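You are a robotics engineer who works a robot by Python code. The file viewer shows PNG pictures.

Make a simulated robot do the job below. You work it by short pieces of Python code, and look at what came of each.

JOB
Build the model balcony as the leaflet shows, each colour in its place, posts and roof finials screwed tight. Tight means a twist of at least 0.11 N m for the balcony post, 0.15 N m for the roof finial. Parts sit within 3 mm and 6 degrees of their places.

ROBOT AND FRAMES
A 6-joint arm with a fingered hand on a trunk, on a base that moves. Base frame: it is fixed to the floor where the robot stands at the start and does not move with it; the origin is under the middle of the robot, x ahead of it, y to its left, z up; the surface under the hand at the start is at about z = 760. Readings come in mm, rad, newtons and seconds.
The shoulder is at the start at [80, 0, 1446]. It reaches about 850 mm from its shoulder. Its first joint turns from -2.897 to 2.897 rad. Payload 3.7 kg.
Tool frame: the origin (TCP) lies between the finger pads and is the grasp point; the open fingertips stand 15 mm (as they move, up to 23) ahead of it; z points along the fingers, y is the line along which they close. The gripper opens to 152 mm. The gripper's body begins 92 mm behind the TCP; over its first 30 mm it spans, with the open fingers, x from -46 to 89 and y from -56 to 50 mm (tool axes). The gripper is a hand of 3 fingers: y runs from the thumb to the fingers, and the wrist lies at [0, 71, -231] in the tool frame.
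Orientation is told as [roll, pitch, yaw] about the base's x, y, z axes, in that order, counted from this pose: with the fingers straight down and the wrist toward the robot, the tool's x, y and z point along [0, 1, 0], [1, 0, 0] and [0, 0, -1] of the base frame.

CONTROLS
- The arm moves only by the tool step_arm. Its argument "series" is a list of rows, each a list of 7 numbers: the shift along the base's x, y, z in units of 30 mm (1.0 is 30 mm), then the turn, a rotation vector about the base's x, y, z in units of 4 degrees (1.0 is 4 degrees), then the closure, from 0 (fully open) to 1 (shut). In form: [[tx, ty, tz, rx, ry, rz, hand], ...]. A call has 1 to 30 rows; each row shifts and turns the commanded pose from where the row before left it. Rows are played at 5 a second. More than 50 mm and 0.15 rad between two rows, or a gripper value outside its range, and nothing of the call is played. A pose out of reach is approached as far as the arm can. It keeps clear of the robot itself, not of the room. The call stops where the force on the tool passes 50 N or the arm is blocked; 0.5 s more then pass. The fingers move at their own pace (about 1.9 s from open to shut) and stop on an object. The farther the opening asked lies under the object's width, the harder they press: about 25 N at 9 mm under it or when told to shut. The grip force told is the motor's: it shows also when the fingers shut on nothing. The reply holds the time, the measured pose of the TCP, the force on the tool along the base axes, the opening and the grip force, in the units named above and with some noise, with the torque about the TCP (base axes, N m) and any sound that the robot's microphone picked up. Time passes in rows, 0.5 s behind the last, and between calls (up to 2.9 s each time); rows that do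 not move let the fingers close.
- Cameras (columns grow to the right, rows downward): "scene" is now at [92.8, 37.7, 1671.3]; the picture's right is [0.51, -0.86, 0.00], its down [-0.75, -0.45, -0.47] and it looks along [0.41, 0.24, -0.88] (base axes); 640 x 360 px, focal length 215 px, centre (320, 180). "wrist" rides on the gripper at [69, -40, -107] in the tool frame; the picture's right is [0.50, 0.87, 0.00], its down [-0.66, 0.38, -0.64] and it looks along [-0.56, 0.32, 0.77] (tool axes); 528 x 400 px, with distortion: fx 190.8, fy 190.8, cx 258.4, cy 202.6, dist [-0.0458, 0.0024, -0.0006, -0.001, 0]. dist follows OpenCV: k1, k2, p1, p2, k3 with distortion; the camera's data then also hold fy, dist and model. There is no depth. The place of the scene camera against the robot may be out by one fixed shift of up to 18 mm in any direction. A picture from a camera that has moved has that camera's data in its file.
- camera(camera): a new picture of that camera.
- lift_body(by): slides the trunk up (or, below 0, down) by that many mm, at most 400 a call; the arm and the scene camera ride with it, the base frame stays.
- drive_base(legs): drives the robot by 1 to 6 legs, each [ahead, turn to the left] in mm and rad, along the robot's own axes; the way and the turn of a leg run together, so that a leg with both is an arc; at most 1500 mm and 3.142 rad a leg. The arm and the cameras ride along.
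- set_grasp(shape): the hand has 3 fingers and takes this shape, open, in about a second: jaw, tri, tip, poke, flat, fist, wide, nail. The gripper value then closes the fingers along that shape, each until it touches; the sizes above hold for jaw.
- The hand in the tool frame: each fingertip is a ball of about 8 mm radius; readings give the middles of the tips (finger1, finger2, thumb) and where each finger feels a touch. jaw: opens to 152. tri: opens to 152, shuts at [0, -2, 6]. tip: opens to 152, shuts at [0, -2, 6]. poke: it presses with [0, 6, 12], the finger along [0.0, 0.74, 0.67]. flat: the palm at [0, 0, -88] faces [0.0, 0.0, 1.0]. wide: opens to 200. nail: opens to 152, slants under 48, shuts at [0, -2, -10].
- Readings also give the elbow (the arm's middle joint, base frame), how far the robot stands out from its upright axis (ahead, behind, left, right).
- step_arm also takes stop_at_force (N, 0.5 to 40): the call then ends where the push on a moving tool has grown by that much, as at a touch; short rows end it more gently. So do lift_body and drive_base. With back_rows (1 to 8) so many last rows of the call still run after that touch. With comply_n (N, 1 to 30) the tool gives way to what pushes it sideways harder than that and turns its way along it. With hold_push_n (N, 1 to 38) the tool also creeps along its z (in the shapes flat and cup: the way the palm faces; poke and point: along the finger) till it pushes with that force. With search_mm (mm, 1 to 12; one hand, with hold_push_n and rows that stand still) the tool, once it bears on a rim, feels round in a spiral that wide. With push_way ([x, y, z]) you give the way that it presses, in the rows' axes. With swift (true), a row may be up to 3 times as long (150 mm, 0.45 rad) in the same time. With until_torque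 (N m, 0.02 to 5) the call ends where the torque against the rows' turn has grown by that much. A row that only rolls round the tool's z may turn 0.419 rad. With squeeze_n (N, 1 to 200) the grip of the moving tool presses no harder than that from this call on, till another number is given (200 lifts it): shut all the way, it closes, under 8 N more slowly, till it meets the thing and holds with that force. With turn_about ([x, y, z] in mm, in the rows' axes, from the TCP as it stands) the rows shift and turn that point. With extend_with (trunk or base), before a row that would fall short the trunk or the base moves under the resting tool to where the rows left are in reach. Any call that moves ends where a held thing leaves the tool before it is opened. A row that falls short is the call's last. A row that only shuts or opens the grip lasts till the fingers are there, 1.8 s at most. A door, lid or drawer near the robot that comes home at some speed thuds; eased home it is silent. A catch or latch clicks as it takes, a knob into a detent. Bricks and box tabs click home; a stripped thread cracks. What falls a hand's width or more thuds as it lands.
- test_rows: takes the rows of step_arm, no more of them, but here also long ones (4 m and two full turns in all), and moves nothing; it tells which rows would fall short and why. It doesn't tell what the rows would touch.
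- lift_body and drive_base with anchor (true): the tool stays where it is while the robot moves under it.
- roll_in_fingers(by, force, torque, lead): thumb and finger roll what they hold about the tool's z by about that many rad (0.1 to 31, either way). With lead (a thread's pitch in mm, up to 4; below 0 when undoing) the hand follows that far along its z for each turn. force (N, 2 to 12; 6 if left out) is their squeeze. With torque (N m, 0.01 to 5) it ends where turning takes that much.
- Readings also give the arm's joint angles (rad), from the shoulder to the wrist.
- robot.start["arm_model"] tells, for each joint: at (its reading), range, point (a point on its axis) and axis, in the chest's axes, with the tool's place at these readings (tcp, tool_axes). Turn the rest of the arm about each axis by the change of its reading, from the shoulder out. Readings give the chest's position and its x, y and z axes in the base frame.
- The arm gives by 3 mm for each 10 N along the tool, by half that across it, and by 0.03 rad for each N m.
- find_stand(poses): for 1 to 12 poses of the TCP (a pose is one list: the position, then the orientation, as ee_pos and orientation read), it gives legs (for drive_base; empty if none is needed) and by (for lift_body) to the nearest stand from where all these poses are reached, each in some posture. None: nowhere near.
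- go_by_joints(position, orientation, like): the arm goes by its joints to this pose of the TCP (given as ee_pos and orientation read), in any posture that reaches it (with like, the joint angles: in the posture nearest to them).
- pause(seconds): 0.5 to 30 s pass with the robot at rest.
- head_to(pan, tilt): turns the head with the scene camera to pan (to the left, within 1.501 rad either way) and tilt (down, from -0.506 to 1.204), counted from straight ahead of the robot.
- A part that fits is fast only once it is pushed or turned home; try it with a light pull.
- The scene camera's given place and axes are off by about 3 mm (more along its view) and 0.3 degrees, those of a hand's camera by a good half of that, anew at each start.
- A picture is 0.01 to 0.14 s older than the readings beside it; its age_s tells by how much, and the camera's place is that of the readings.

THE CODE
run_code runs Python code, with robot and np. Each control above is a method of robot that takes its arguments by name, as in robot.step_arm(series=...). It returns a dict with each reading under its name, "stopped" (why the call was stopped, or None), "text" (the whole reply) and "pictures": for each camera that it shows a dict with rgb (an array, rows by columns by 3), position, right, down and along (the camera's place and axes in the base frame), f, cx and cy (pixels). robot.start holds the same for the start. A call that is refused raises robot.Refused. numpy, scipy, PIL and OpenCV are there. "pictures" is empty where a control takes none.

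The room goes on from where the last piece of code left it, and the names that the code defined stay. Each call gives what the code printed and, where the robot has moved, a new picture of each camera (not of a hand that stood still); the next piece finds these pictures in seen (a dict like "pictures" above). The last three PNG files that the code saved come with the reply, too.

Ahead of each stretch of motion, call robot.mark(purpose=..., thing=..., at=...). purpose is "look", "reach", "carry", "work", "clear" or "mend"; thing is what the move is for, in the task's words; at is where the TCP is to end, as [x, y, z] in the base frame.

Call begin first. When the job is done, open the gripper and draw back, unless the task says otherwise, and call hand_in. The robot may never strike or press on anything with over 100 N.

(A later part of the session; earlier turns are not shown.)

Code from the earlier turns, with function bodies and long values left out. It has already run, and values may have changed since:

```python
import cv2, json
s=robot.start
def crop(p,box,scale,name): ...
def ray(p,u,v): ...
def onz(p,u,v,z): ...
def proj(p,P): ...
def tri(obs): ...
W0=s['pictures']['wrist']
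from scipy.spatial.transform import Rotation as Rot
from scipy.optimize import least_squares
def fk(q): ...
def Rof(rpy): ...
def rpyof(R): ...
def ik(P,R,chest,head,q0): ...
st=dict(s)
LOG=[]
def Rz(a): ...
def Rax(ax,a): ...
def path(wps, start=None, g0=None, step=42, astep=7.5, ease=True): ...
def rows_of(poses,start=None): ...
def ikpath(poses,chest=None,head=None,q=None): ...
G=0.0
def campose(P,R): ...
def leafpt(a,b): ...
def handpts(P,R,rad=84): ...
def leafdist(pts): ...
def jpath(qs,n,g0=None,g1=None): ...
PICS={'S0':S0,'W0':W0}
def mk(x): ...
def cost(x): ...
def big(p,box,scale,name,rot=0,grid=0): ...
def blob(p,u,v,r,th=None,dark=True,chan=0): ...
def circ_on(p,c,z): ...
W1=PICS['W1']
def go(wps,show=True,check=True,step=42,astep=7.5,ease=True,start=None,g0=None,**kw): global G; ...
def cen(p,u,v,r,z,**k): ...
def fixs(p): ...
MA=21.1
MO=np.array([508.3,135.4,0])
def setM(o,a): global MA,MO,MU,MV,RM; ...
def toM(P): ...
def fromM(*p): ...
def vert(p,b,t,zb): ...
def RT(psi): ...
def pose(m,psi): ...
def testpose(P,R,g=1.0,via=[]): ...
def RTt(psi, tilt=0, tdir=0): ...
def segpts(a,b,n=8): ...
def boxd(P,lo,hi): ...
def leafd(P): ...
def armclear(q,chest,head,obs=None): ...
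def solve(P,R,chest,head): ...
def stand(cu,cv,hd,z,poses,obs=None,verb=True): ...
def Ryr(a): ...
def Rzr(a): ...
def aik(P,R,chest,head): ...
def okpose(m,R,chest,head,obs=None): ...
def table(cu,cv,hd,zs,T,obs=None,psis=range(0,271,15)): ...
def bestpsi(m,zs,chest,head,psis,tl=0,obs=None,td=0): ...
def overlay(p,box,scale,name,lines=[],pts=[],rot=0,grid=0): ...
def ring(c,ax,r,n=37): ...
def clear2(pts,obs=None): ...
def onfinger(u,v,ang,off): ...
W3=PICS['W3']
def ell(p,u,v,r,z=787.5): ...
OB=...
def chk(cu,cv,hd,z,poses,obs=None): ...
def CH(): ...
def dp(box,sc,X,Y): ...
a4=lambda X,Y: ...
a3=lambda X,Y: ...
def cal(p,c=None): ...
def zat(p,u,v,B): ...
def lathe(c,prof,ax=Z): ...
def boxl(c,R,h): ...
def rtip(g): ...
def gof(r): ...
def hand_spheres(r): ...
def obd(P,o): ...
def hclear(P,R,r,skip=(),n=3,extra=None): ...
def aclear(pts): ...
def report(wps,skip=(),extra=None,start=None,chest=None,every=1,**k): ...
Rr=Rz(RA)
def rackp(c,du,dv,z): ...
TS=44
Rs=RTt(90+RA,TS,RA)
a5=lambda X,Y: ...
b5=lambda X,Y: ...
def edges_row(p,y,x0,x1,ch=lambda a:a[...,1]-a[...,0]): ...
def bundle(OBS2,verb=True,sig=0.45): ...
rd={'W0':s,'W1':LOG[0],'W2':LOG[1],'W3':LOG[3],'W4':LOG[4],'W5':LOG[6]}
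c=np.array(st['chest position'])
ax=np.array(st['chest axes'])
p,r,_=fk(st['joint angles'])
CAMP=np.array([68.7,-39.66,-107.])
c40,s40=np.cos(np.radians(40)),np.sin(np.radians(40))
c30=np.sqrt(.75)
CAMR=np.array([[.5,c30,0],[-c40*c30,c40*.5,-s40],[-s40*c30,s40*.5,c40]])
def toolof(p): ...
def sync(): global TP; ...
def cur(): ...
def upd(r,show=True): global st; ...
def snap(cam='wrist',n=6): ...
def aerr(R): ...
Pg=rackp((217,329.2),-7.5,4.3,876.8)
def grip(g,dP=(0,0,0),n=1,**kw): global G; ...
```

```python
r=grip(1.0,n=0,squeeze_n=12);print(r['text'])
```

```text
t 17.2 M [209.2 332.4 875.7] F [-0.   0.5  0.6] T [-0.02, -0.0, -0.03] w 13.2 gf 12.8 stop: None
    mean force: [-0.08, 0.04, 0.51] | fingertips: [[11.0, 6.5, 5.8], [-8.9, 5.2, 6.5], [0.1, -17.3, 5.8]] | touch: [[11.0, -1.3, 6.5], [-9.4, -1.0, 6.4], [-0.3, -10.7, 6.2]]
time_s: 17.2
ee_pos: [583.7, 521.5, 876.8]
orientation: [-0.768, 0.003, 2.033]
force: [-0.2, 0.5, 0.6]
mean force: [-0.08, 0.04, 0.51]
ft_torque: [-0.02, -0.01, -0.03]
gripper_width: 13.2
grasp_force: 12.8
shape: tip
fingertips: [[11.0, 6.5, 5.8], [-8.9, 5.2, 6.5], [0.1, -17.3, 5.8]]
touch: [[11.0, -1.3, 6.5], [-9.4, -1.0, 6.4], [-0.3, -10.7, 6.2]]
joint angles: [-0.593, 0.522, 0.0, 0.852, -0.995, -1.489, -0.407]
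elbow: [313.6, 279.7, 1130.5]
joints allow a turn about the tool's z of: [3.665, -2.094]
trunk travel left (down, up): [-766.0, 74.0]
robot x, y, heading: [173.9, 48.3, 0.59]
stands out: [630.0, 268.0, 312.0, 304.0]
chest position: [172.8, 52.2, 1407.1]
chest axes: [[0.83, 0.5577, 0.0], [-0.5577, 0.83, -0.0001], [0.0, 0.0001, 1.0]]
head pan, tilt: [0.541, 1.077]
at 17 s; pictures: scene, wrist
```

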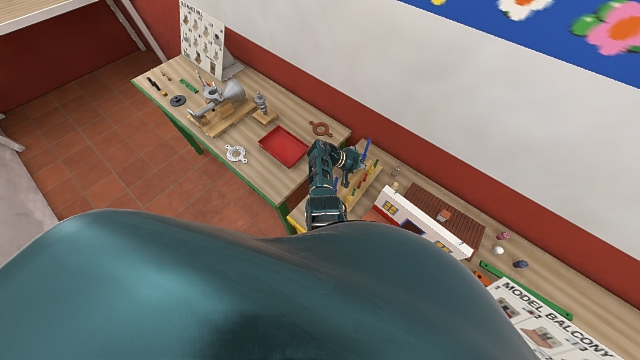

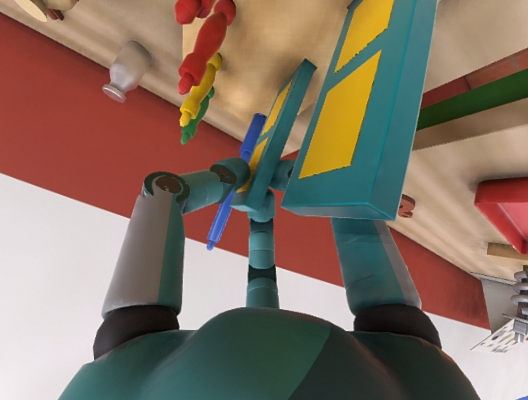

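```python
W0c,W3c=cal(W0),cal(W3)
print('slotR W0',[toM(onz(W0c,u,v,787.5)) for u,v in[(388.5,21),(394.3,6.5),(431.5,18),(424.5,32.3)]],'wall',toM(onz(W0c,370,143,787.5)),toM(onz(W0c,443,0,787.5)))
print('slots W3',[toM(onz(W3c,u,v,787.5)) for u,v in[(204.5,101.3),(209.5,105),(201.5,124.3),(196.3,121),(243,127.5),(247.5,130.5),(237.3,147.5),(232.7,144.5)]],'wall',toM(onz(W3c,130.3,82,787.5)),toM(onz(W3c,285.5,182,787.5)))
for n,t in OB['W3'].items(): print(n,toM(cen(W3c,*t,787.5)))
def held(ptsM,r):
    P,R=cur();return np.c_[(np.array([fromM(p) for p in ptsM])-P)@R,np.full(len(ptsM),r)]
HS=held([np.r_[217,329.2,0]+Rr@[a,0,0]+[0,0,z] for a in(-15,-5,5,15) for z in np.linspace(767,885,9)],5.5)
P0=cur()[0];Rp=RTt(90,TS)
wps=[(P0+[0,0,40],Rs,1),(fromM(203,318,968),Rs,1),(fromM(140,250,980),RTt(93,TS,3),1),(fromM(62,165,955),Rp,1),(fromM(66,75,925),Rp,1),(fromM(84,42,913),Rp,1)]
report(wps,skip=('sh2','rack'),extra=HS,step=30)
```

```text
slotR W0 [array([ 74.2, -42.2, 787.5]), array([ 74.2, -31.5, 787.5]), array([114.8, -31.3, 787.5]), array([114.7, -42.6, 787.5])] wall [ 117.1 -159.2  787.5] [117.4 -17.3 787.5]
slots W3 [array([ 73.4, -42. , 787.5]), array([ 73.8, -32.9, 787.5]), array([113.2, -32.8, 787.5]), array([113.2, -42.7, 787.5]), array([ 73.5,  29.9, 787.5]), array([ 73.4,  38.8, 787.5]), array([113.4,  39.8, 787.5]), array([113.4,  30. , 787.5])] wall [ 118.  -159.2  787.5] [119.8 156.3 787.5]
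b6 [ -0.5 -90.2 787.5]
b5 [ -0.5 -54.5 787.5]
b4 [ -0.2 -18.8 787.5]
b3 [ -0.1  16.9 787.5]
b2 [  0.   52.6 787.5]
b1 [  0.2  88.3 787.5]
potM [-52.9  -0.6 787.5]
potL [-52.4  83.7 787.5]
bigR [ 66.1 -95.8 787.5]
bigL [ 67.1  93.  787.5]
[209.2 332.4 892.1] lim 0.48 e240 (99, 'post1') [(6, 'sh1', 'f0_1'), (12, 'post1', 'cam')]
[209.1 332.2 921.5] lim 0.40 e235 (125, 'post1') [(22, 'post1', 'cam'), (23, 'sh1', 'f0_1')]
[206.2 325.4 955. ] lim 0.33 e228 (152, 'post1') [(34, 'sh1', 'held'), (45, 'r2', 'held')]
[200.4 313.6 970.2] lim 0.29 e220 (163, 'post1') [(30, 'sh1', 'held'), (37, 'r2', 'held')]
[183.3 294.1 975.7] lim 0.24 e202 (169, 'post1') [(25, 'r2', 'held'), (30, 'r1', 'held')]
[159.3 269.9 979.1] lim 0.20 e178 (177, 'post1') [(20, 'r1', 'held'), (23, 'r2', 'held')]
[137.1 246.9 979.9] lim 0.17 e154 (185, 'post1') [(21, 'r1', 'held'), (23, 'g1', 'held')]
[115.3 226.4 976.8] lim 0.15 e132 (191, 'post1') [(28, 'g1', 'held'), (34, 'r1', 'held')]
[ 92.9 206.3 970.2] lim 0.13 e108 (198, 'post1') [(35, 'wall', 'f2_2'), (40, 'y1', 'held')]
[ 73.6 185.2 962. ] lim 0.13 e85 (205, 'post1') [(26, 'wall', 'held'), (56, 'wsL', 'held')]
[ 60.9 161.9 954. ] lim 0.16 e63 (212, 'post1') [(30, 'wall', 'held'), (47, 'wsL', 'held')]
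[ 56.9 134.5 945.3] lim 0.24 e41 (218, 'post1') [(34, 'wall', 'held'), (40, 'wsL', 'held')]
[ 59.3 105.2 935.6] lim 0.36 e22 (217, 'wsL') [(31, 'wall', 'held'), (34, 'base', 'held')]
[ 65.3  77.7 926. ] lim 0.47 e10 (204, 'wsL') [(24, 'base', 'held'), (25, 'wall', 'held')]
[ 76.6  52.8 917. ] lim 0.51 e8 (189, 'wsL') [(14, 'wall', 'held'), (15, 'base', 'held')]
[ 84.  42. 913.] lim 0.53 e11 (181, 'wsL') [(7, 'wall', 'held'), (11, 'base', 'held')]
at 17 s; pictures: none, as the robot has not moved
```

```python
wps[-1]=(fromM(82,41,913),Rp,1)
robot.mark(purpose='carry',thing='door shutter',at=fromM(86,41,888).tolist())
r=go(wps,step=30)
if r:
    print(aerr(Rp));PICS['W8']=snap();big(PICS['W8'],(170,0,400,240),5.5,'a.png',grid=10)
```

```text
t 20.8 M [ 81.6  42.5 914.2] F [-0.  -0.1 -0.3] T [-0.01, -0.01, 0.01] w 13.0 gf 12.1 stop: None
    fingertips: [[5.0, 4.0, 4.1], [-7.0, 4.4, 4.2], [0.1, -17.3, 5.8]] | touch: [[4.8, -0.9, 4.7], [-3.8, 0.3, 4.9], [-0.4, -11.5, 6.8]]
[0.45, -0.11, -0.31]
at 21 s; pictures: scene, wrist, a.png
```

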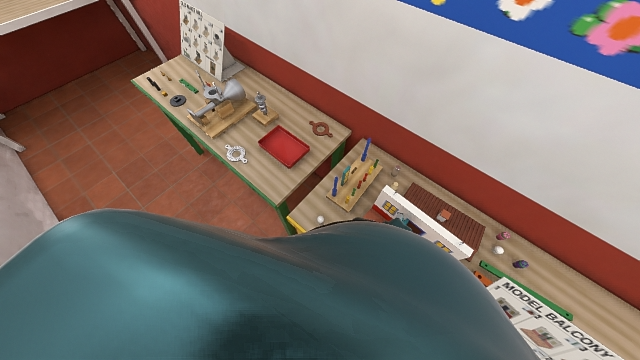

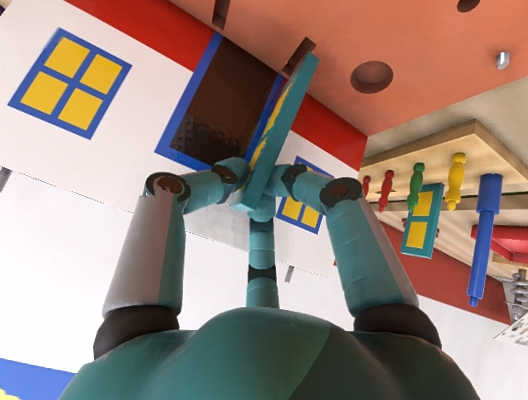

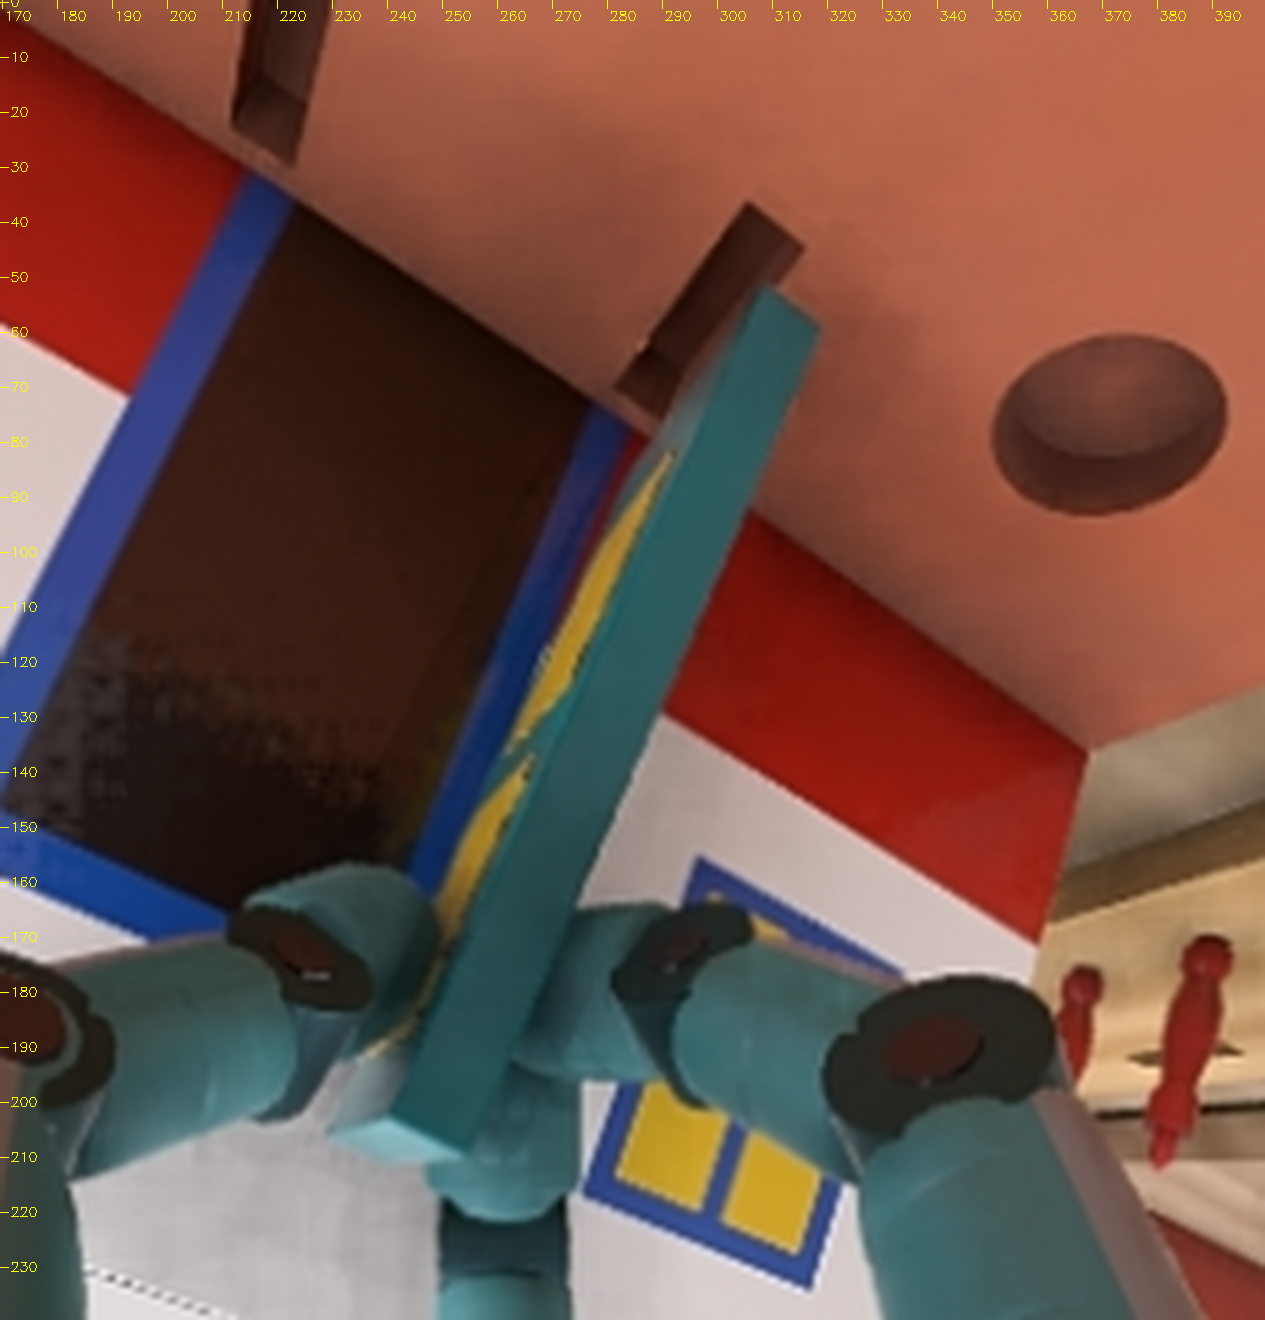

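```python
W8=cal(PICS['W8']);a8=lambda X,Y:dp((170,0),5.5,X,Y)
print('slot',[toM(onz(W8,*a8(*x),787.5)) for x in[(749,200),(805,246),(613,387),(231,124),(295,166)]],'wall',[toM(onz(W8,*a8(*x),787.5)) for x in[(1088,750),(0,20)]],'bigL',toM(cen(W8,371,77,28,787.5)),circ_on(W8,blob(W8,371,77,28),787.5)[1:])
def fit_plate(p,obs,lines,tcp_on=(-7.7,13.5),ymid=-6.3,L0=124,sL=5):
    P,R=cur()
    def model(x):
        Rw=RM@Rot.from_rotvec(np.radians(x[3:6])).as_matrix();T=fromM(x[:3]);return T,Rw
    def corner(x,n):
        T,Rw=model(x);return T+Rw@[-20 if n[1]=='F' else 20,5 if n[2]=='L' else -5,0 if n[0]=='t' else -x[6]]
    def f(x):
        T,Rw=model(x);r=[(proj(p,corner(x,n))[0]-uv)/.4 for n,uv in obs.items()]
        for (n1,n2),uv in lines:
            c=proj(p,segpts(corner(x,n1),corner(x,n2),400));r.append([np.linalg.norm(c-uv,axis=1).min()/.4])
        g=Rw.T@(P+R@[0,ymid,6]-T);g0=Rw.T@(P+R@[0,ymid,0]-T)
        r.append([g[1]/.4,(g0[0]-tcp_on[0])/1.5,(g0[2]+tcp_on[1])/1.5,(x[6]-L0)/sL]);return np.concatenate(r)
    o=least_squares(f,np.r_[toM(P)+[7.7,-6,13],0,0,0,L0]);x=o.x;sd=np.sqrt(np.diag(np.linalg.inv(o.jac.T@o.jac)))
    T,Rw=model(x);print('top',x[:3],'rot',x[3:6],'L',round(x[6],1),'sd',sd,'res',np.round(o.fun,1));B=T-Rw[:,2]*x[6];print('bottom',toM(B))
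    return T,Rw,x[6]
T,Rw,Lsh=fit_plate(W8,dict(tFR=a8(392,1117),tFL=a8(470,1153),tBR=a8(323,1133),tBL=a8(402,1164),bFR=a8(766,286),bFL=a8(822,328)),[(('tBR','bBR'),a8(540,658))])
overlay(W8,(215,25,335,220),7,'a.png',boxl(T-Rw[:,2]*Lsh/2,Rw,np.array([20,5,Lsh/2])),grid=10)
```

```text
slot [array([ 74.5,  30.5, 787.5]), array([ 74.6,  40.7, 787.5]), array([115.1,  30. , 787.5]), array([114.2, -41.3, 787.5]), array([114.1, -30.5, 787.5])] wall [array([120. , 157.6, 787.5]), array([121.3, -78.2, 787.5])] bigL [ 67.7  94.3 787.5] (np.float64(16.48010414318211), np.float64(0.13536712055187047))
top [ 89.6  34.6 927.8] rot [ 3.3 -0.7  2.9] L 125.1 sd [1.  0.3 0.2 0.1 0.4 0.4 1.5] res [ 0.4  0.1  1.1  0.8  3.3  0.2 -4.8 -1.1 -1.2 -0.9 -0.2  0.4  2.7  2.1 -0.3 -0.1  0.2]
bottom [ 90.8  41.7 802.9]
at 21 s; pictures: a.png
```

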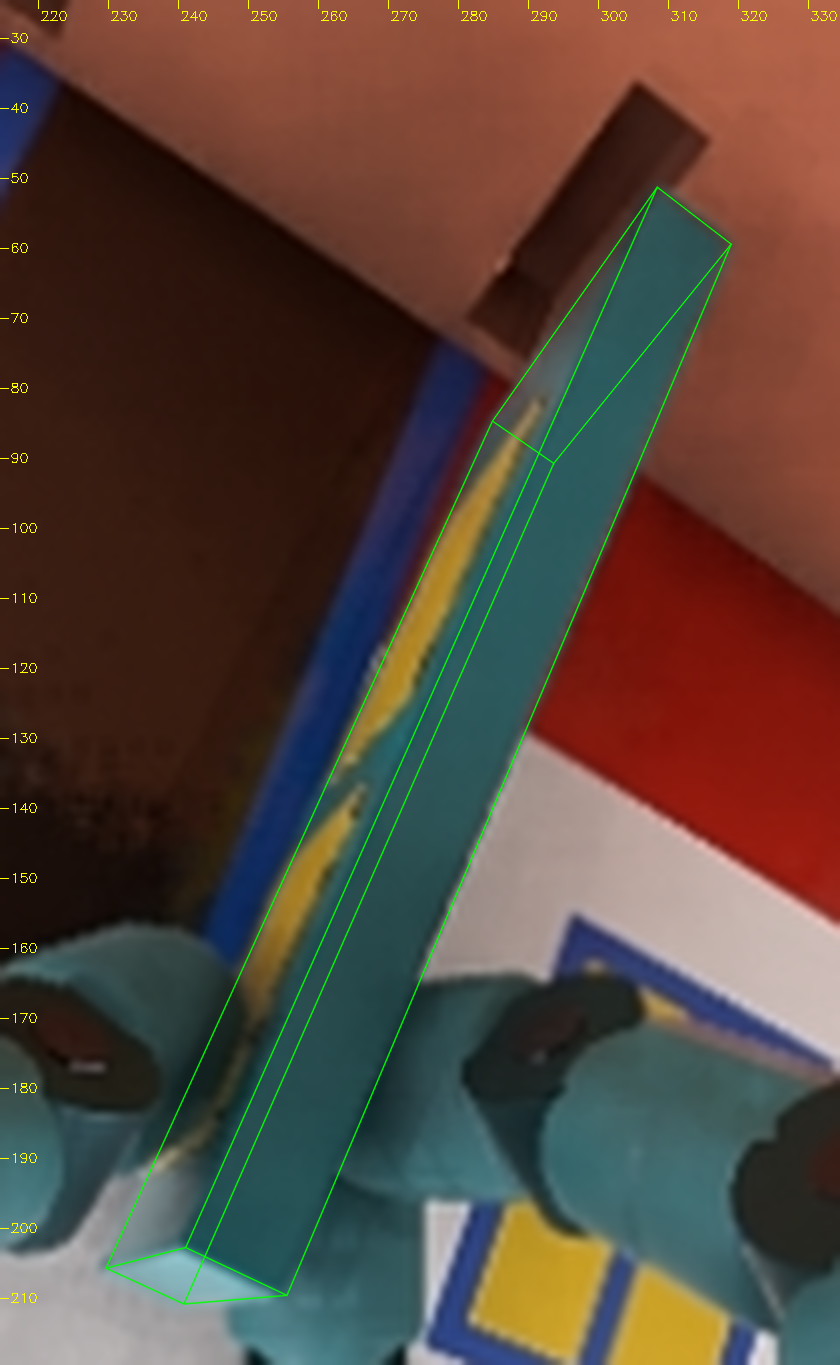

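```python
def place_pose(Bw,Rw,Bt,Rt):
    # tool pose that brings the held frame (Bw,Rw) to (Bt,Rt)
    P,R=cur();D=Rt@Rw.T;return np.array(Bt)+D@(P-Bw),D@R
SL=np.array([94.6,35.5]);SR=np.array([94.3,-36.4])
Bw=T-Rw[:,2]*Lsh
Pn,Rn=place_pose(Bw,Rw,fromM(*SL,791),RM);print(toM(Pn),hclear(Pn,Rn,12))
P,R=cur();Bt_=R.T@(Bw-P);Rt_=R.T@Rw
r=go([(Pn,Rn,1)],step=8,astep=2.5)
P,R=cur();print('foot',toM(P+R@Bt_),aerr(Rn))
PICS['W9']=snap();W9=cal(PICS['W9']);Rw=R@Rt_
overlay(W9,(215,25,335,220),7,'a.png',boxl(P+R@Bt_+Rw[:,2]*Lsh/2,Rw,np.array([20,5,Lsh/2])),grid=10)
big(W9,(270,35,330,105),16,'b.png',grid=5)
```

```text
[ 86.8  43.  902.2] [(7, 'wall', 'f1_2'), (49, 'wsL', 'f1_1'), (91, 'base', 'f0_2')]
t 21.6 M [ 87.6  44.  901.4] F [-0.3 -0.2 -0.8] T [0.0, 0.0, 0.03] w 13.0 gf 11.8 stop: None
    fingertips: [[5.0, 4.0, 4.1], [-7.0, 4.4, 4.2], [0.1, -17.3, 5.8]] | touch: [[3.9, -0.5, 5.5], [-3.8, 0.7, 4.7], [0.7, -12.1, 5.9]]
foot [ 94.9  36.1 790.2] [-0.2, 0.26, 0.07]
at 22 s; pictures: scene, wrist, a.png, b.png
```

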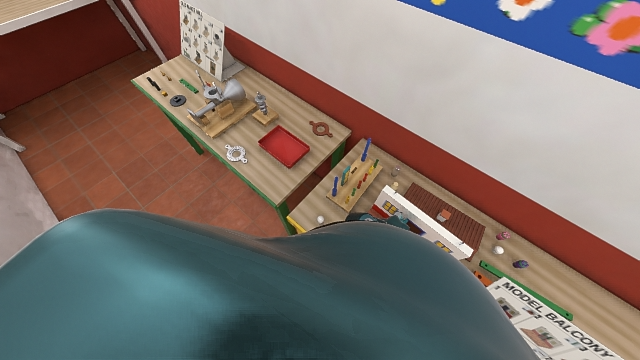

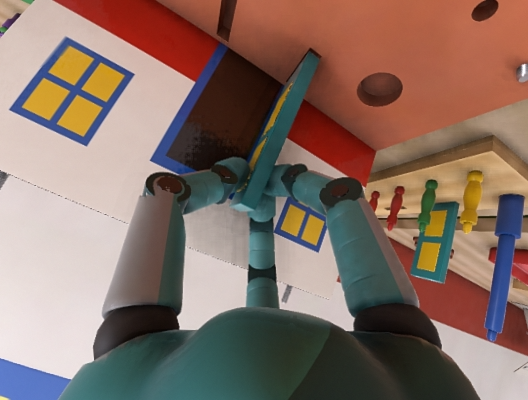

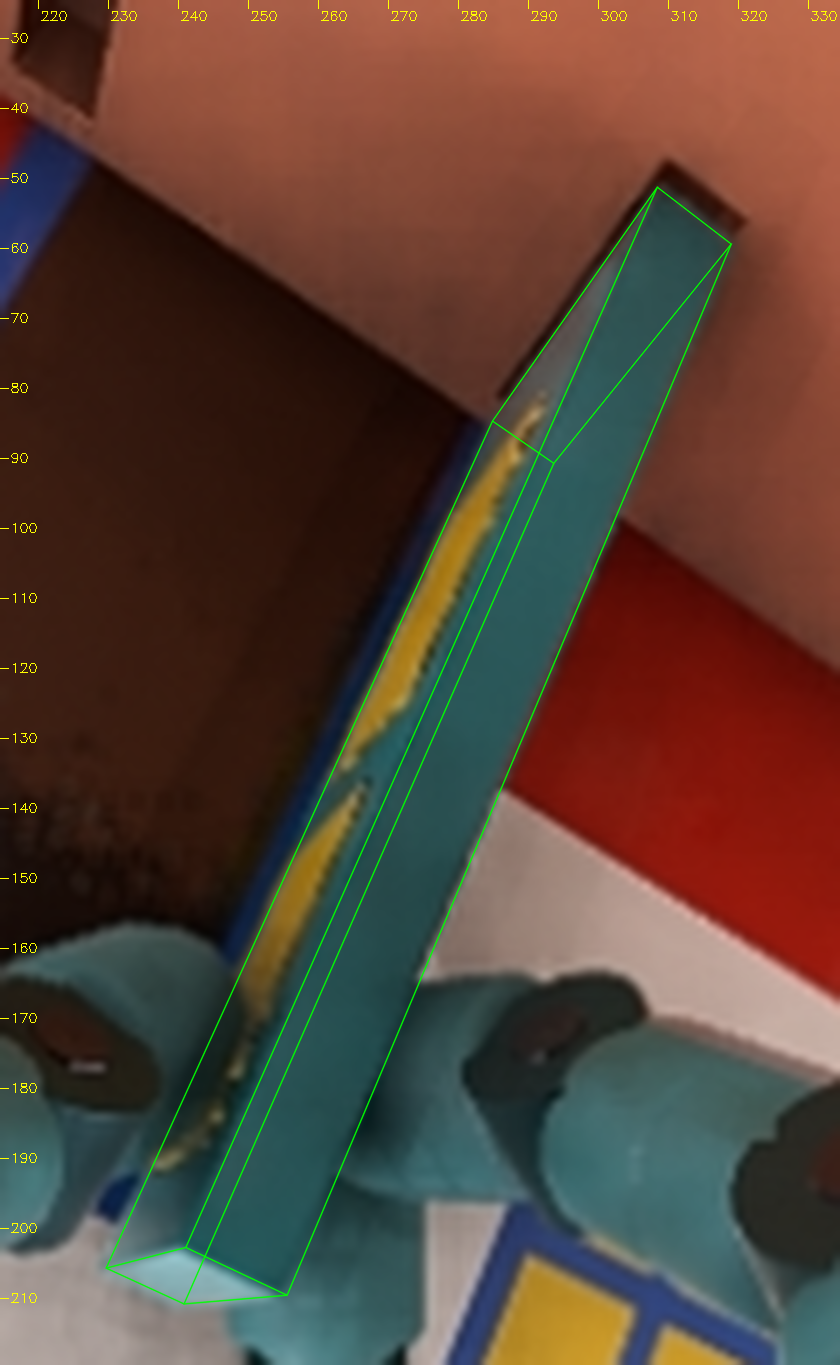

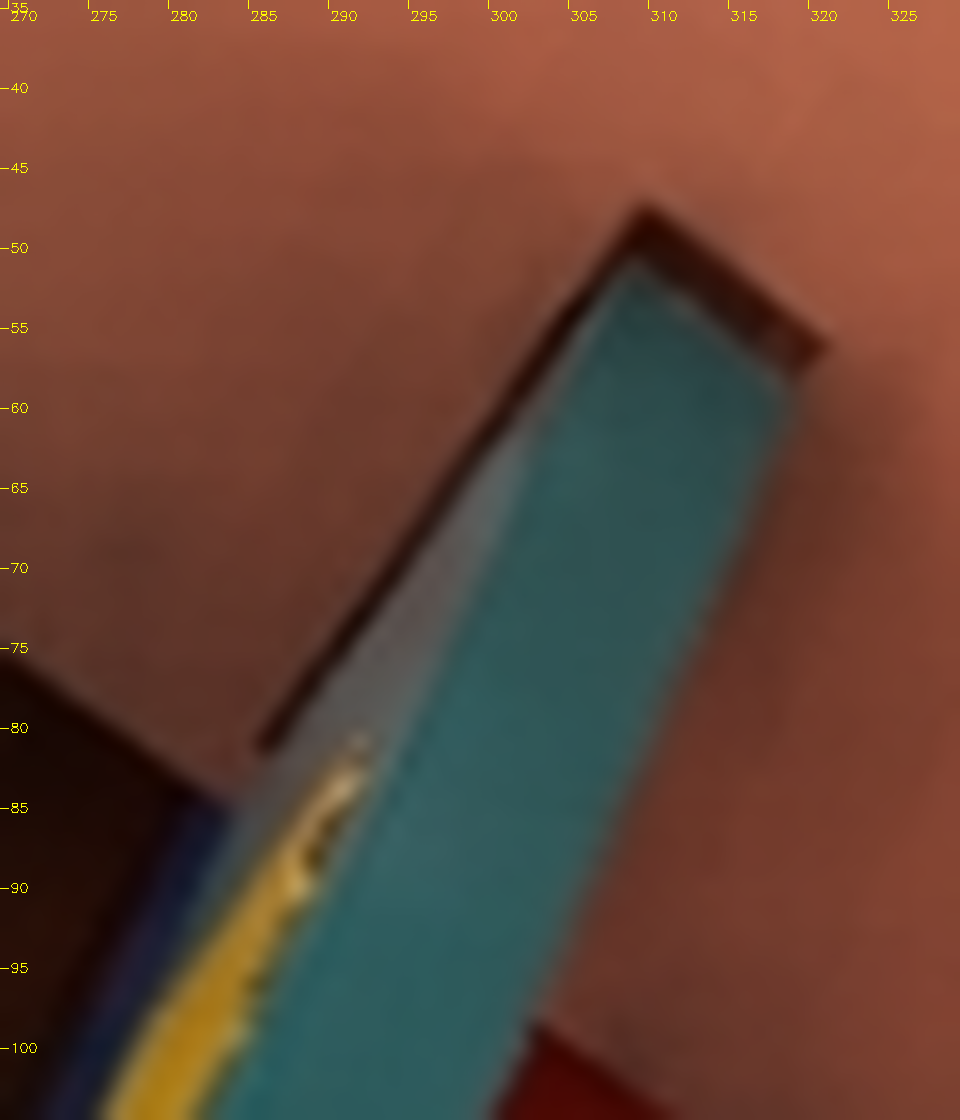

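```python
a9=lambda X,Y:dp((270,35),16,X,Y)
c=[toM(onz(W9,*a9(*x),787.5)) for x in[(645,197),(834,346),(255,749)]];print(c,(c[1]+c[2])/2)
print('depth',zat(W8,*a8(645,346),onz(W8,*a8(613,387),787.5)))
def straight(dM,step,g=None,first=None,show=True,tail=0,**kw):
    # dM in the model frame; first = sideways correction made in the first row
    global G
    g=G if g is None else g
    d=RM@np.array(dM,float);n=max(1,int(np.ceil(np.linalg.norm(d)/step)))
    rows=[[*(d/n/30).tolist(),0,0,0,g] for i in range(n)]
    if first is not None: rows=[[*((RM@np.array(first,float))/30).tolist(),0,0,0,g]]+rows
    rows+=[[0,0,0,0,0,0,g]]*tail
    r=upd(robot.step_arm(series=rows,**kw),show);G=g;return r
def foot(): P,R=cur();return toM(P+R@Bt_)
tg=(c[1]+c[2])/2;e_=tg-foot();print(e_)
robot.mark(purpose='carry',thing='door shutter',at=(cur()[0]-[0,0,16]).tolist())
r=straight([0,0,-20],2.5,first=[e_[0],e_[1],0],stop_at_force=3)
print(foot())
big(snap(),(250,25,350,125),9,'a.png',grid=10)
```

```text
[array([ 73.7,  30.5, 787.5]), array([ 73.8,  41.7, 787.5]), array([114. ,  30.2, 787.5])] [ 93.9  35.9 787.5]
depth (np.float64(776.7), np.float64(2.6))
[-1.  -0.1 -2.7]
t 23.3 M [ 87.1  42.9 895.9] F [-0.4 -0.9  0.5] T [-0.0, -0.01, -0.01] w 13.1 gf 12.0 stop: stopped in row 6: the force on the tool changed by as much as was asked; the commanded pose now lies on the row's line, as far along as the tool got
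    fingertips: [[5.9, 3.6, 3.6], [-7.0, 4.4, 4.2], [0.1, -17.3, 5.8]] | touch: [[4.4, 0.1, 4.6], [-4.0, 0.5, 5.8], [-0.2, -11.7, 6.6]] | stopped in row 6: the force on the tool changed by as much as was asked; the commanded pose now lies on the row's line, as far along as the tool got
[ 94.4  35.  784.8]
at 23 s; pictures: scene, wrist, a.png
```

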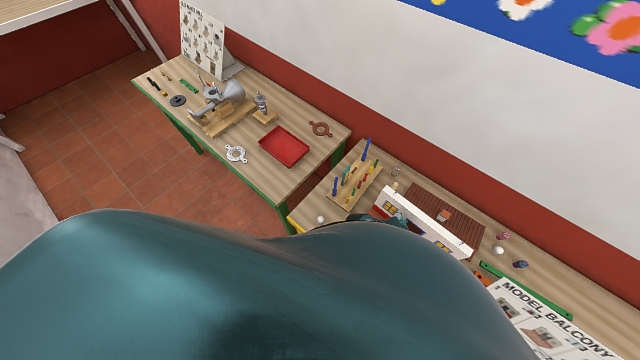

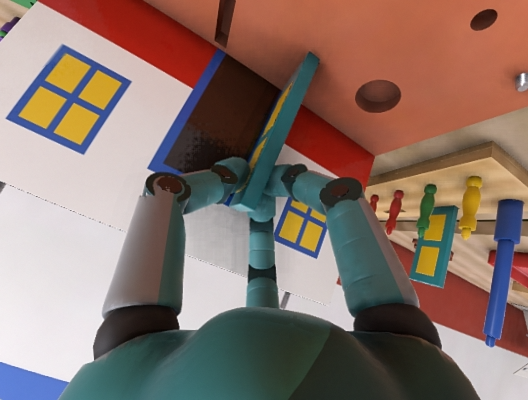

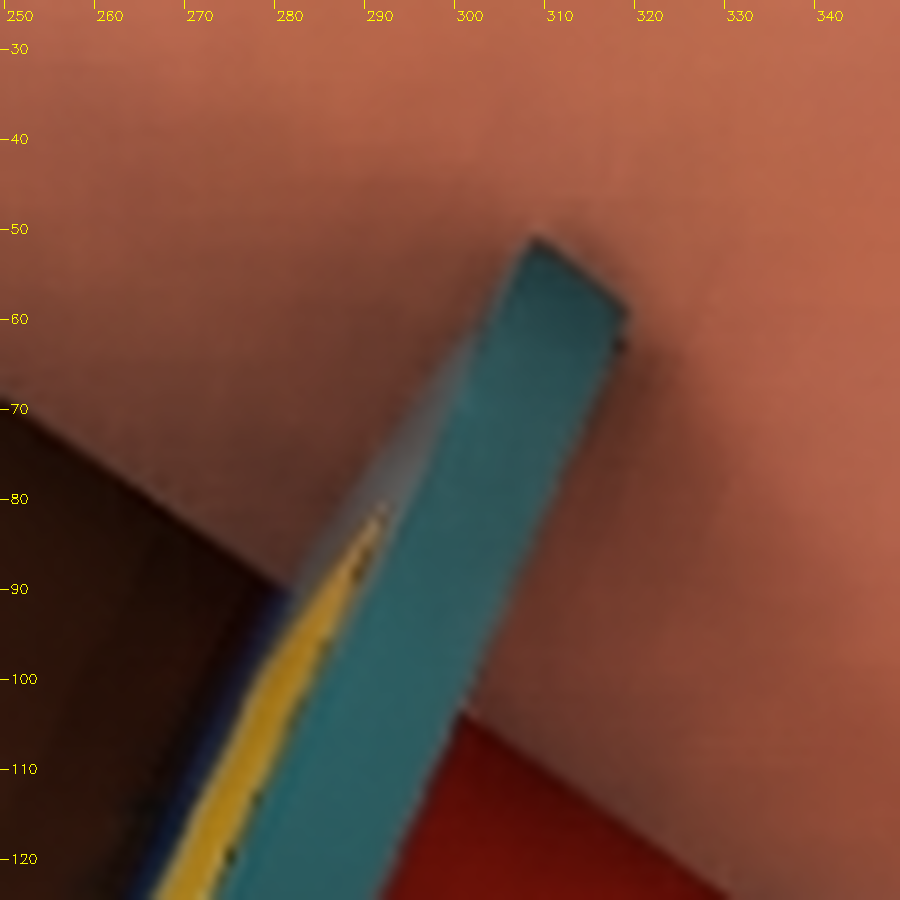

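```python
PICS['W10']=snap();W10=cal(PICS['W10'])
big(W10,(290,40,330,80),24,'a.png',grid=5)
a10=lambda X,Y:dp((250,25),9,X,Y)
for z in(787.5,785.5):
  print(z,'plate',[toM(onz(W10,*a10(*x),z)) for x in[(535,234),(630,309)]],'slot corner',toM(onz(W10,*a10(627,346),z)),'W9 slot',[toM(onz(W9,*a9(*x),z)) for x in[(645,197),(834,346)]], 'bigL',toM(cen(W10,378,96,30,z)),toM(cen(W9,380,89,30,z)),toM(cen(W8,371,77,28,z)),toM(cen(W3c,276,145,12,z)),toM(cen(cal(W1),502,125,16,z)))
```

```text
787.5 plate [array([ 71.6,  29.7, 787.5]), array([ 71.7,  39.6, 787.5])] slot corner [ 74.4  41.4 787.5] W9 slot [array([ 73.7,  30.5, 787.5]), array([ 73.8,  41.7, 787.5])] bigL [ 67.2  94.2 787.5] [ 66.6  94.  787.5] [ 67.7  94.3 787.5] [ 67.1  93.  787.5] [ 66.7  93.5 787.5]
785.5 plate [array([ 73.2,  30. , 785.5]), array([ 73.3,  40. , 785.5])] slot corner [ 76.   41.8 785.5] W9 slot [array([ 75.2,  30.7, 785.5]), array([ 75.3,  42.1, 785.5])] bigL [ 68.7  95.4 785.5] [ 68.   95.1 785.5] [ 69.1  95.6 785.5] [ 68.2  93.4 785.5] [ 68.7  97.6 785.5]
at 23 s; pictures: a.png
```

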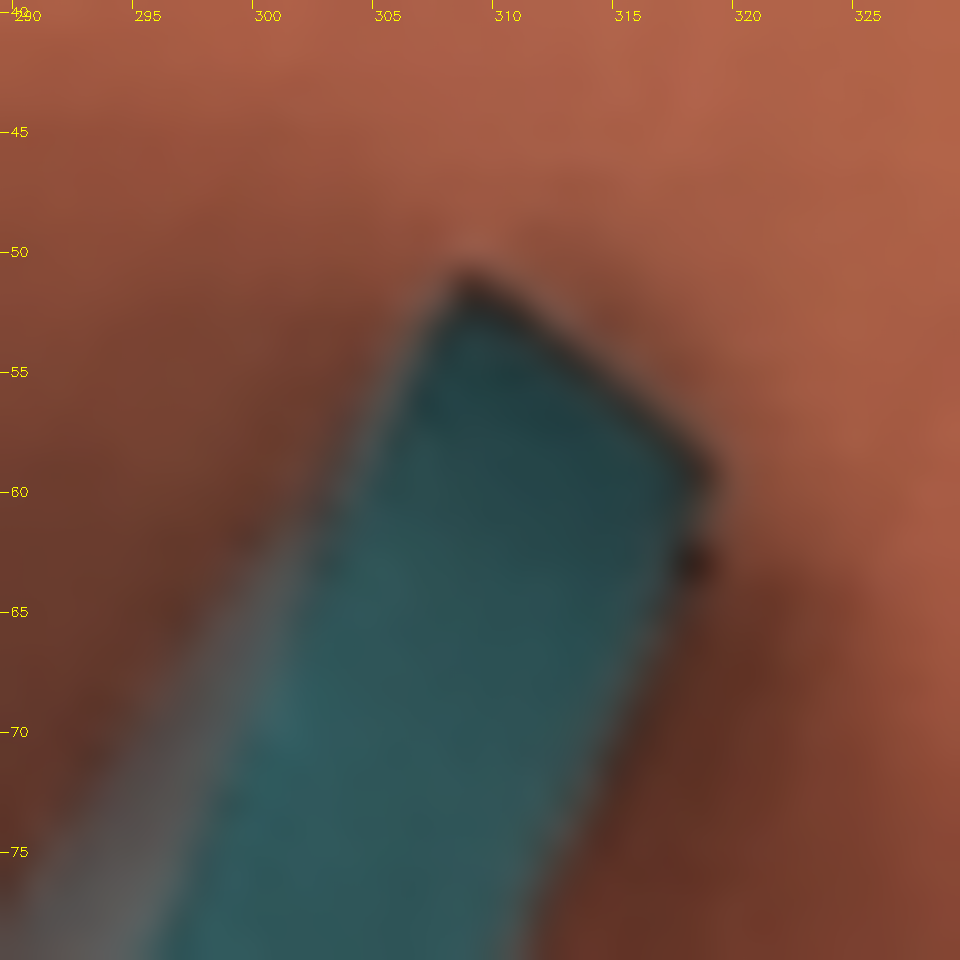

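```python
P,R=cur();Bt_=R.T@(fromM(91.65,34.65,787.5)-P)
r=straight([0,0,-18],2.5,first=[3.2,1.3,1.0],stop_at_force=3)
print(foot())
big(snap(),(280,35,340,95),14,'a.png',grid=10)
```

```text
t 24.5 M [ 89.4  43.3 894.5] F [0.2 1.2 0.2] T [-0.05, 0.03, -0.02] w 13.1 gf 12.3 stop: stopped in row 4: the force on the tool changed by as much as was asked; the commanded pose now lies on the row's line, as far along as the tool got
    fingertips: [[5.9, 3.6, 3.6], [-7.0, 4.4, 4.2], [0.1, -17.3, 5.8]] | touch: [[4.4, 0.3, 5.2], [-3.4, 0.8, 5.1], [-0.5, -11.4, 6.6]] | stopped in row 4: the force on the tool changed by as much as was asked; the commanded pose now lies on the row's line, as far along as the tool got
[ 94.   34.9 786. ]
at 24 s; pictures: scene, wrist, a.png
```

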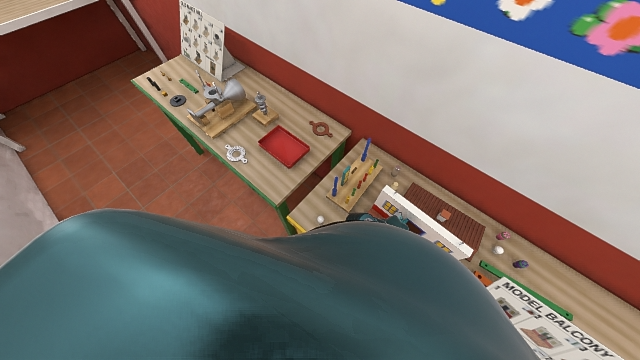

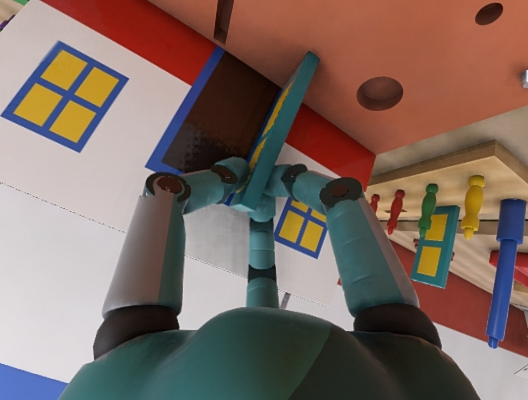

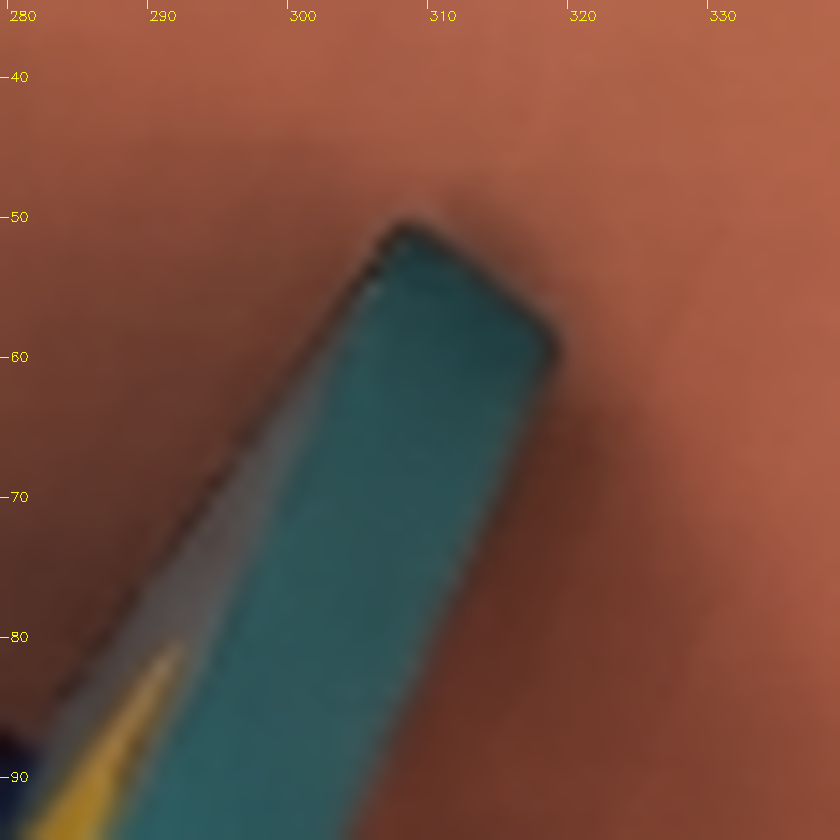

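```python
PICS['W11']=snap();W11=cal(PICS['W11']);a11=lambda X,Y:dp((280,35),14,X,Y)
print('plate',[toM(onz(W11,*a11(*x),787.5)) for x in[(403,213),(565,345),(60,700)]],'bigL',toM(cen(W11,380,94,30,787.5)),aerr(Rn))
c=[toM(onz(W9,*a9(*x),787.5)) for x in[(645,197),(834,346),(255,749)]]
sl=[fromM(*x,787.5) for x in[(74.1,30.5),(74.1,41.4),(114.6,41.2),(114.6,30.2),(74.1,30.5)]]
overlay(W11,(270,35,340,105),14,'a.png',[sl],grid=10)
big(W11,(215,140,310,240),10,'b.png')
for k in('W8','W9','W10','W11'):
    p=cal(PICS[k]);print(k,toM(toolof(PICS[k])[0]),np.round(np.degrees(Rot.from_matrix(toolof(PICS[k])[1]@Rp.T).as_rotvec())@RM,2).tolist())
```

```text
plate [array([ 72.6,  29.1, 787.5]), array([ 72.9,  39.9, 787.5]), array([112.7,  28.9, 787.5])] bigL [ 65.9  92.5 787.5] [-0.21, 0.28, 0.02]
W8 [ 81.6  42.5 914.2] [0.45, -0.11, -0.31]
W9 [ 87.6  44.  901.4] [-3.02, 0.77, -3.11]
W10 [ 87.1  42.9 895.9] [-3.0, 0.76, -3.16]
W11 [ 89.4  43.3 894.5] [-3.03, 0.79, -3.16]
at 24 s; pictures: a.png, b.png
```

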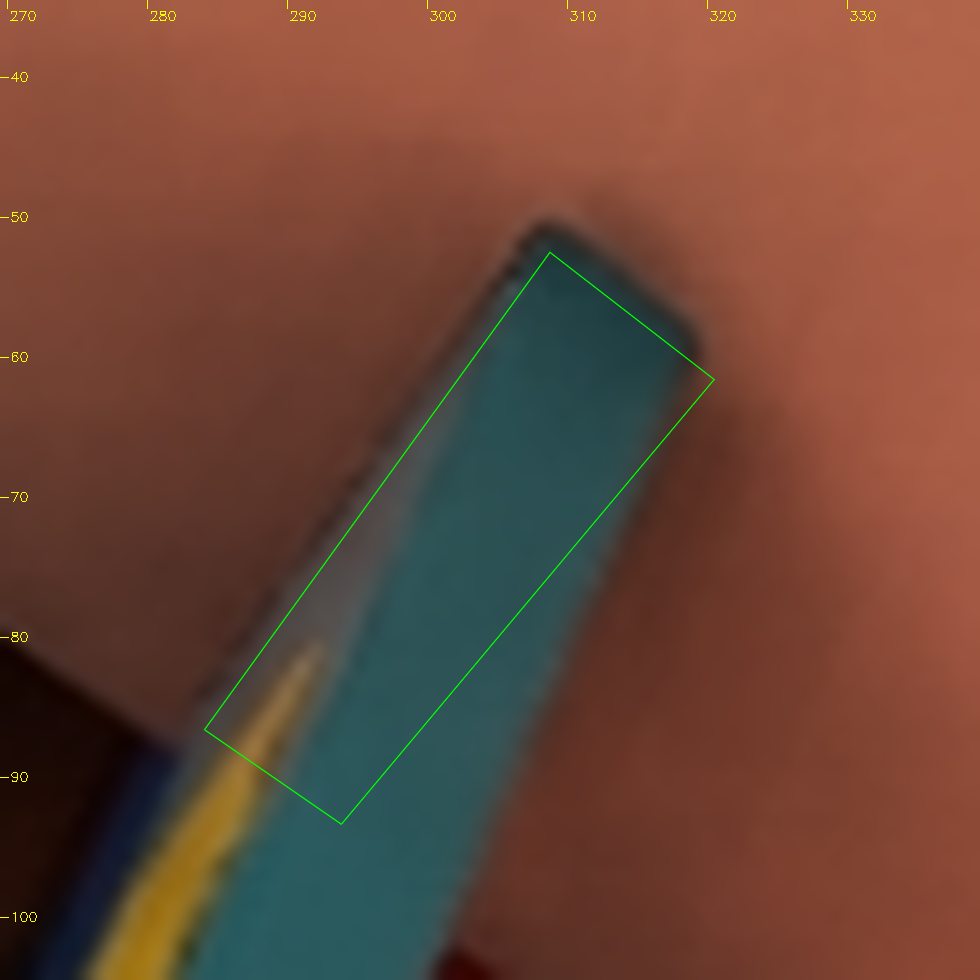

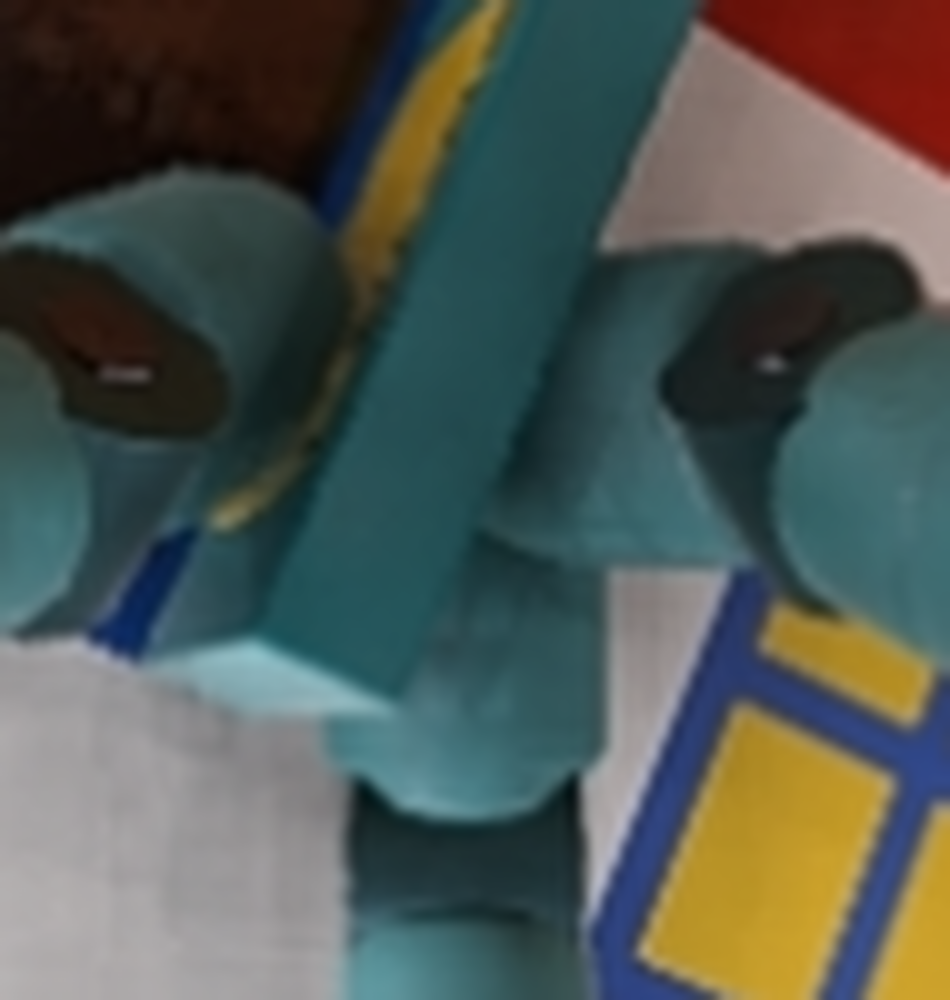

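```python
def onu(p,u,v,uu):
    o,d=ray(p,u,v);return o+d*(uu-(o-MO)@MU)/(d@MU)
def gray(p): return cv2.cvtColor(p['rgb'],cv2.COLOR_RGB2GRAY)
def relshift(pa,pb,base_px,wall_px):
    X=np.array([onz(pa,*x,787.5) for x in base_px]+[onu(pa,*x,119.5) for x in wall_px]);A=np.array(base_px+wall_px,np.float32)
    B,ok,_=cv2.calcOpticalFlowPyrLK(gray(pa),gray(pb),A[:,None],proj(pb,X).astype(np.float32)[:,None],winSize=(25,25),maxLevel=1,flags=cv2.OPTFLOW_USE_INITIAL_FLOW)
    def f(x):
        q=cal(pb,np.r_[0,0,0,x[3:]]);q['position']=q['position']+RM@x[:3];return np.r_[((proj(q,X)-B[:,0])/.2).ravel(),x[3:]/.06]
    o=least_squares(f,np.zeros(6),loss='soft_l1');return toM(pb['position'])+o.x[:3]-toM(pa['position']),o.x,np.abs(o.fun).max()*.2
for a,b,bp,wp in((W10,W11,[(378,96),(483,20),(222,40),(374,152)],[(62,45),(130,82),(7,118),(84,152),(165,170),(290,240)]),(W10,W9,[(378,96),(483,20),(222,40),(374,152)],[(62,45),(130,82),(7,118),(84,152),(165,170),(290,240)]),(W10,W8,[(378,96),(222,40),(374,152)],[(62,45),(130,82),(7,118),(84,152),(165,170),(290,240)])):
    print(relshift(a,b,bp,wp))
print([np.round(toM(r['ee_pos']),1).tolist() for r in LOG[-4:]])
```

```text
Traceback (most recent call last):
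  File "code53", line 12, in <module>
    print(relshift(a,b,bp,wp))
          ~~~~~~~~^^^^^^^^^^^
  File "code53", line 7, in relshift
    B,ok,_=cv2.calcOpticalFlowPyrLK(gray(pa),gray(pb),A[:,None],proj(pb,X).astype(np.float32)[:,None],winSize=(25,25),maxLevel=1,flags=cv2.OPTFLOW_USE_INITIAL_FLOW)
           ~~~~~~~~~~~~~~~~~~~~~~~~^^^^^^^^^^^^^^^^^^^^^^^^^^^^^^^^^^^^^^^^^^^^^^^^^^^^^^^^^^^^^^^^^^^^^^^^^^^^^^^^^^^^^^^^^^^^^^^^^^^^^^^^^^^^^^^^^^^^^^^^^^^^^^^^^
cv2.error: OpenCV(4.12.0) :-1: error: (-5:Bad argument) in function 'calcOpticalFlowPyrLK'
> Overload resolution failed:
>  - Layout of the output array nextPts is incompatible with cv::Mat
>  - Expected Ptr<cv::UMat> for argument 'nextPts'
at 24 s; pictures: none, as the robot has not moved
```

```python
def pts32(a): return np.ascontiguousarray(np.array(a,np.float32).reshape(-1,1,2))
def relshift(pa,pb,base_px,wall_px):
    X=np.array([onz(pa,*x,787.5) for x in base_px]+[onu(pa,*x,119.5) for x in wall_px])
    B,ok,_=cv2.calcOpticalFlowPyrLK(gray(pa),gray(pb),pts32(base_px+wall_px),pts32(proj(pb,X)),winSize=(25,25),maxLevel=1,flags=cv2.OPTFLOW_USE_INITIAL_FLOW)
    def f(x):
        q=cal(pb,np.r_[0,0,0,x[3:]]);q['position']=q['position']+RM@x[:3];return np.r_[((proj(q,X)-B[:,0])/.2).ravel(),x[3:]/.06]
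    o=least_squares(f,np.zeros(6),loss='soft_l1');return toM(pb['position'])+o.x[:3]-toM(pa['position']),o.x,np.abs(o.fun).max()*.2
for a,b,bp,wp in((W10,W11,[(378,96),(483,20),(222,40),(374,152)],[(62,45),(130,82),(7,118),(84,152),(165,170),(290,240)]),(W10,W9,[(378,96),(483,20),(222,40),(374,152)],[(62,45),(130,82),(7,118),(84,152),(165,170),(290,240)]),(W10,W8,[(378,96),(222,40),(374,152)],[(62,45),(130,82),(7,118),(84,152),(165,170),(290,240)])):
    print(relshift(a,b,bp,wp))
print([np.round(toM(r['ee_pos']),1).tolist() for r in LOG[-4:]])
```

```text
(array([2.7, 1. , 0. ]), array([ 0.3,  0.7,  1.4, -0. ,  0. ,  0.1]), np.float64(2.0418333380033573))
(array([0.7, 1.1, 5.8]), array([ 0.1,  0.2,  0.3,  0. , -0.1, -0. ]), np.float64(8.117496615125305))
(array([-4.3, -8.2, 14.1]), array([-0.2,  0.2,  0.1,  0. ,  0.1, -0. ]), np.float64(17.055097650322153))
[[81.8, 42.1, 913.3], [86.6, 42.5, 902.5], [87.5, 42.3, 896.6], [89.3, 42.9, 896.3]]
at 24 s; pictures: none, as the robot has not moved
```

```python
DOWN=[0,0,-1]
def wiggle(ds,push,g=None,tail=0,**kw):
    g=G if g is None else g
    rows=[[*((RM@np.array([*d,0][:3],float))/30).tolist(),0,0,0,g] for d in ds]+[[0,0,0,0,0,0,g]]*tail
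    return upd(robot.step_arm(series=rows,hold_push_n=push,push_way=DOWN,**kw))
robot.mark(purpose='work',thing='door shutter',at=(cur()[0]-[0,0,12]).tolist())
r=wiggle([(0,0),(-.2,-.5),(-.3,-.5),(-.5,0),(0,0),(.4,.4)],3,tail=5)
print(foot());PICS['W12']=snap();big(PICS['W12'],(270,35,340,105),14,'a.png',grid=10)
```

```text
t 26.9 M [ 88.3  43.3 895.7] F [-0.4 -0.2  1.5] T [0.01, -0.03, 0.03] w 13.1 gf 11.9 stop: None
    mean force: [0.28, 0.17, 2.84] | fingertips: [[5.9, 3.6, 3.6], [-7.0, 4.4, 4.2], [0.1, -17.3, 5.8]] | touch: [[4.2, 0.0, 6.1], [-4.2, 0.5, 5.5], [0.5, -12.5, 6.3]]
[ 92.9  34.9 787.3]
at 27 s; pictures: scene, wrist, a.png
```

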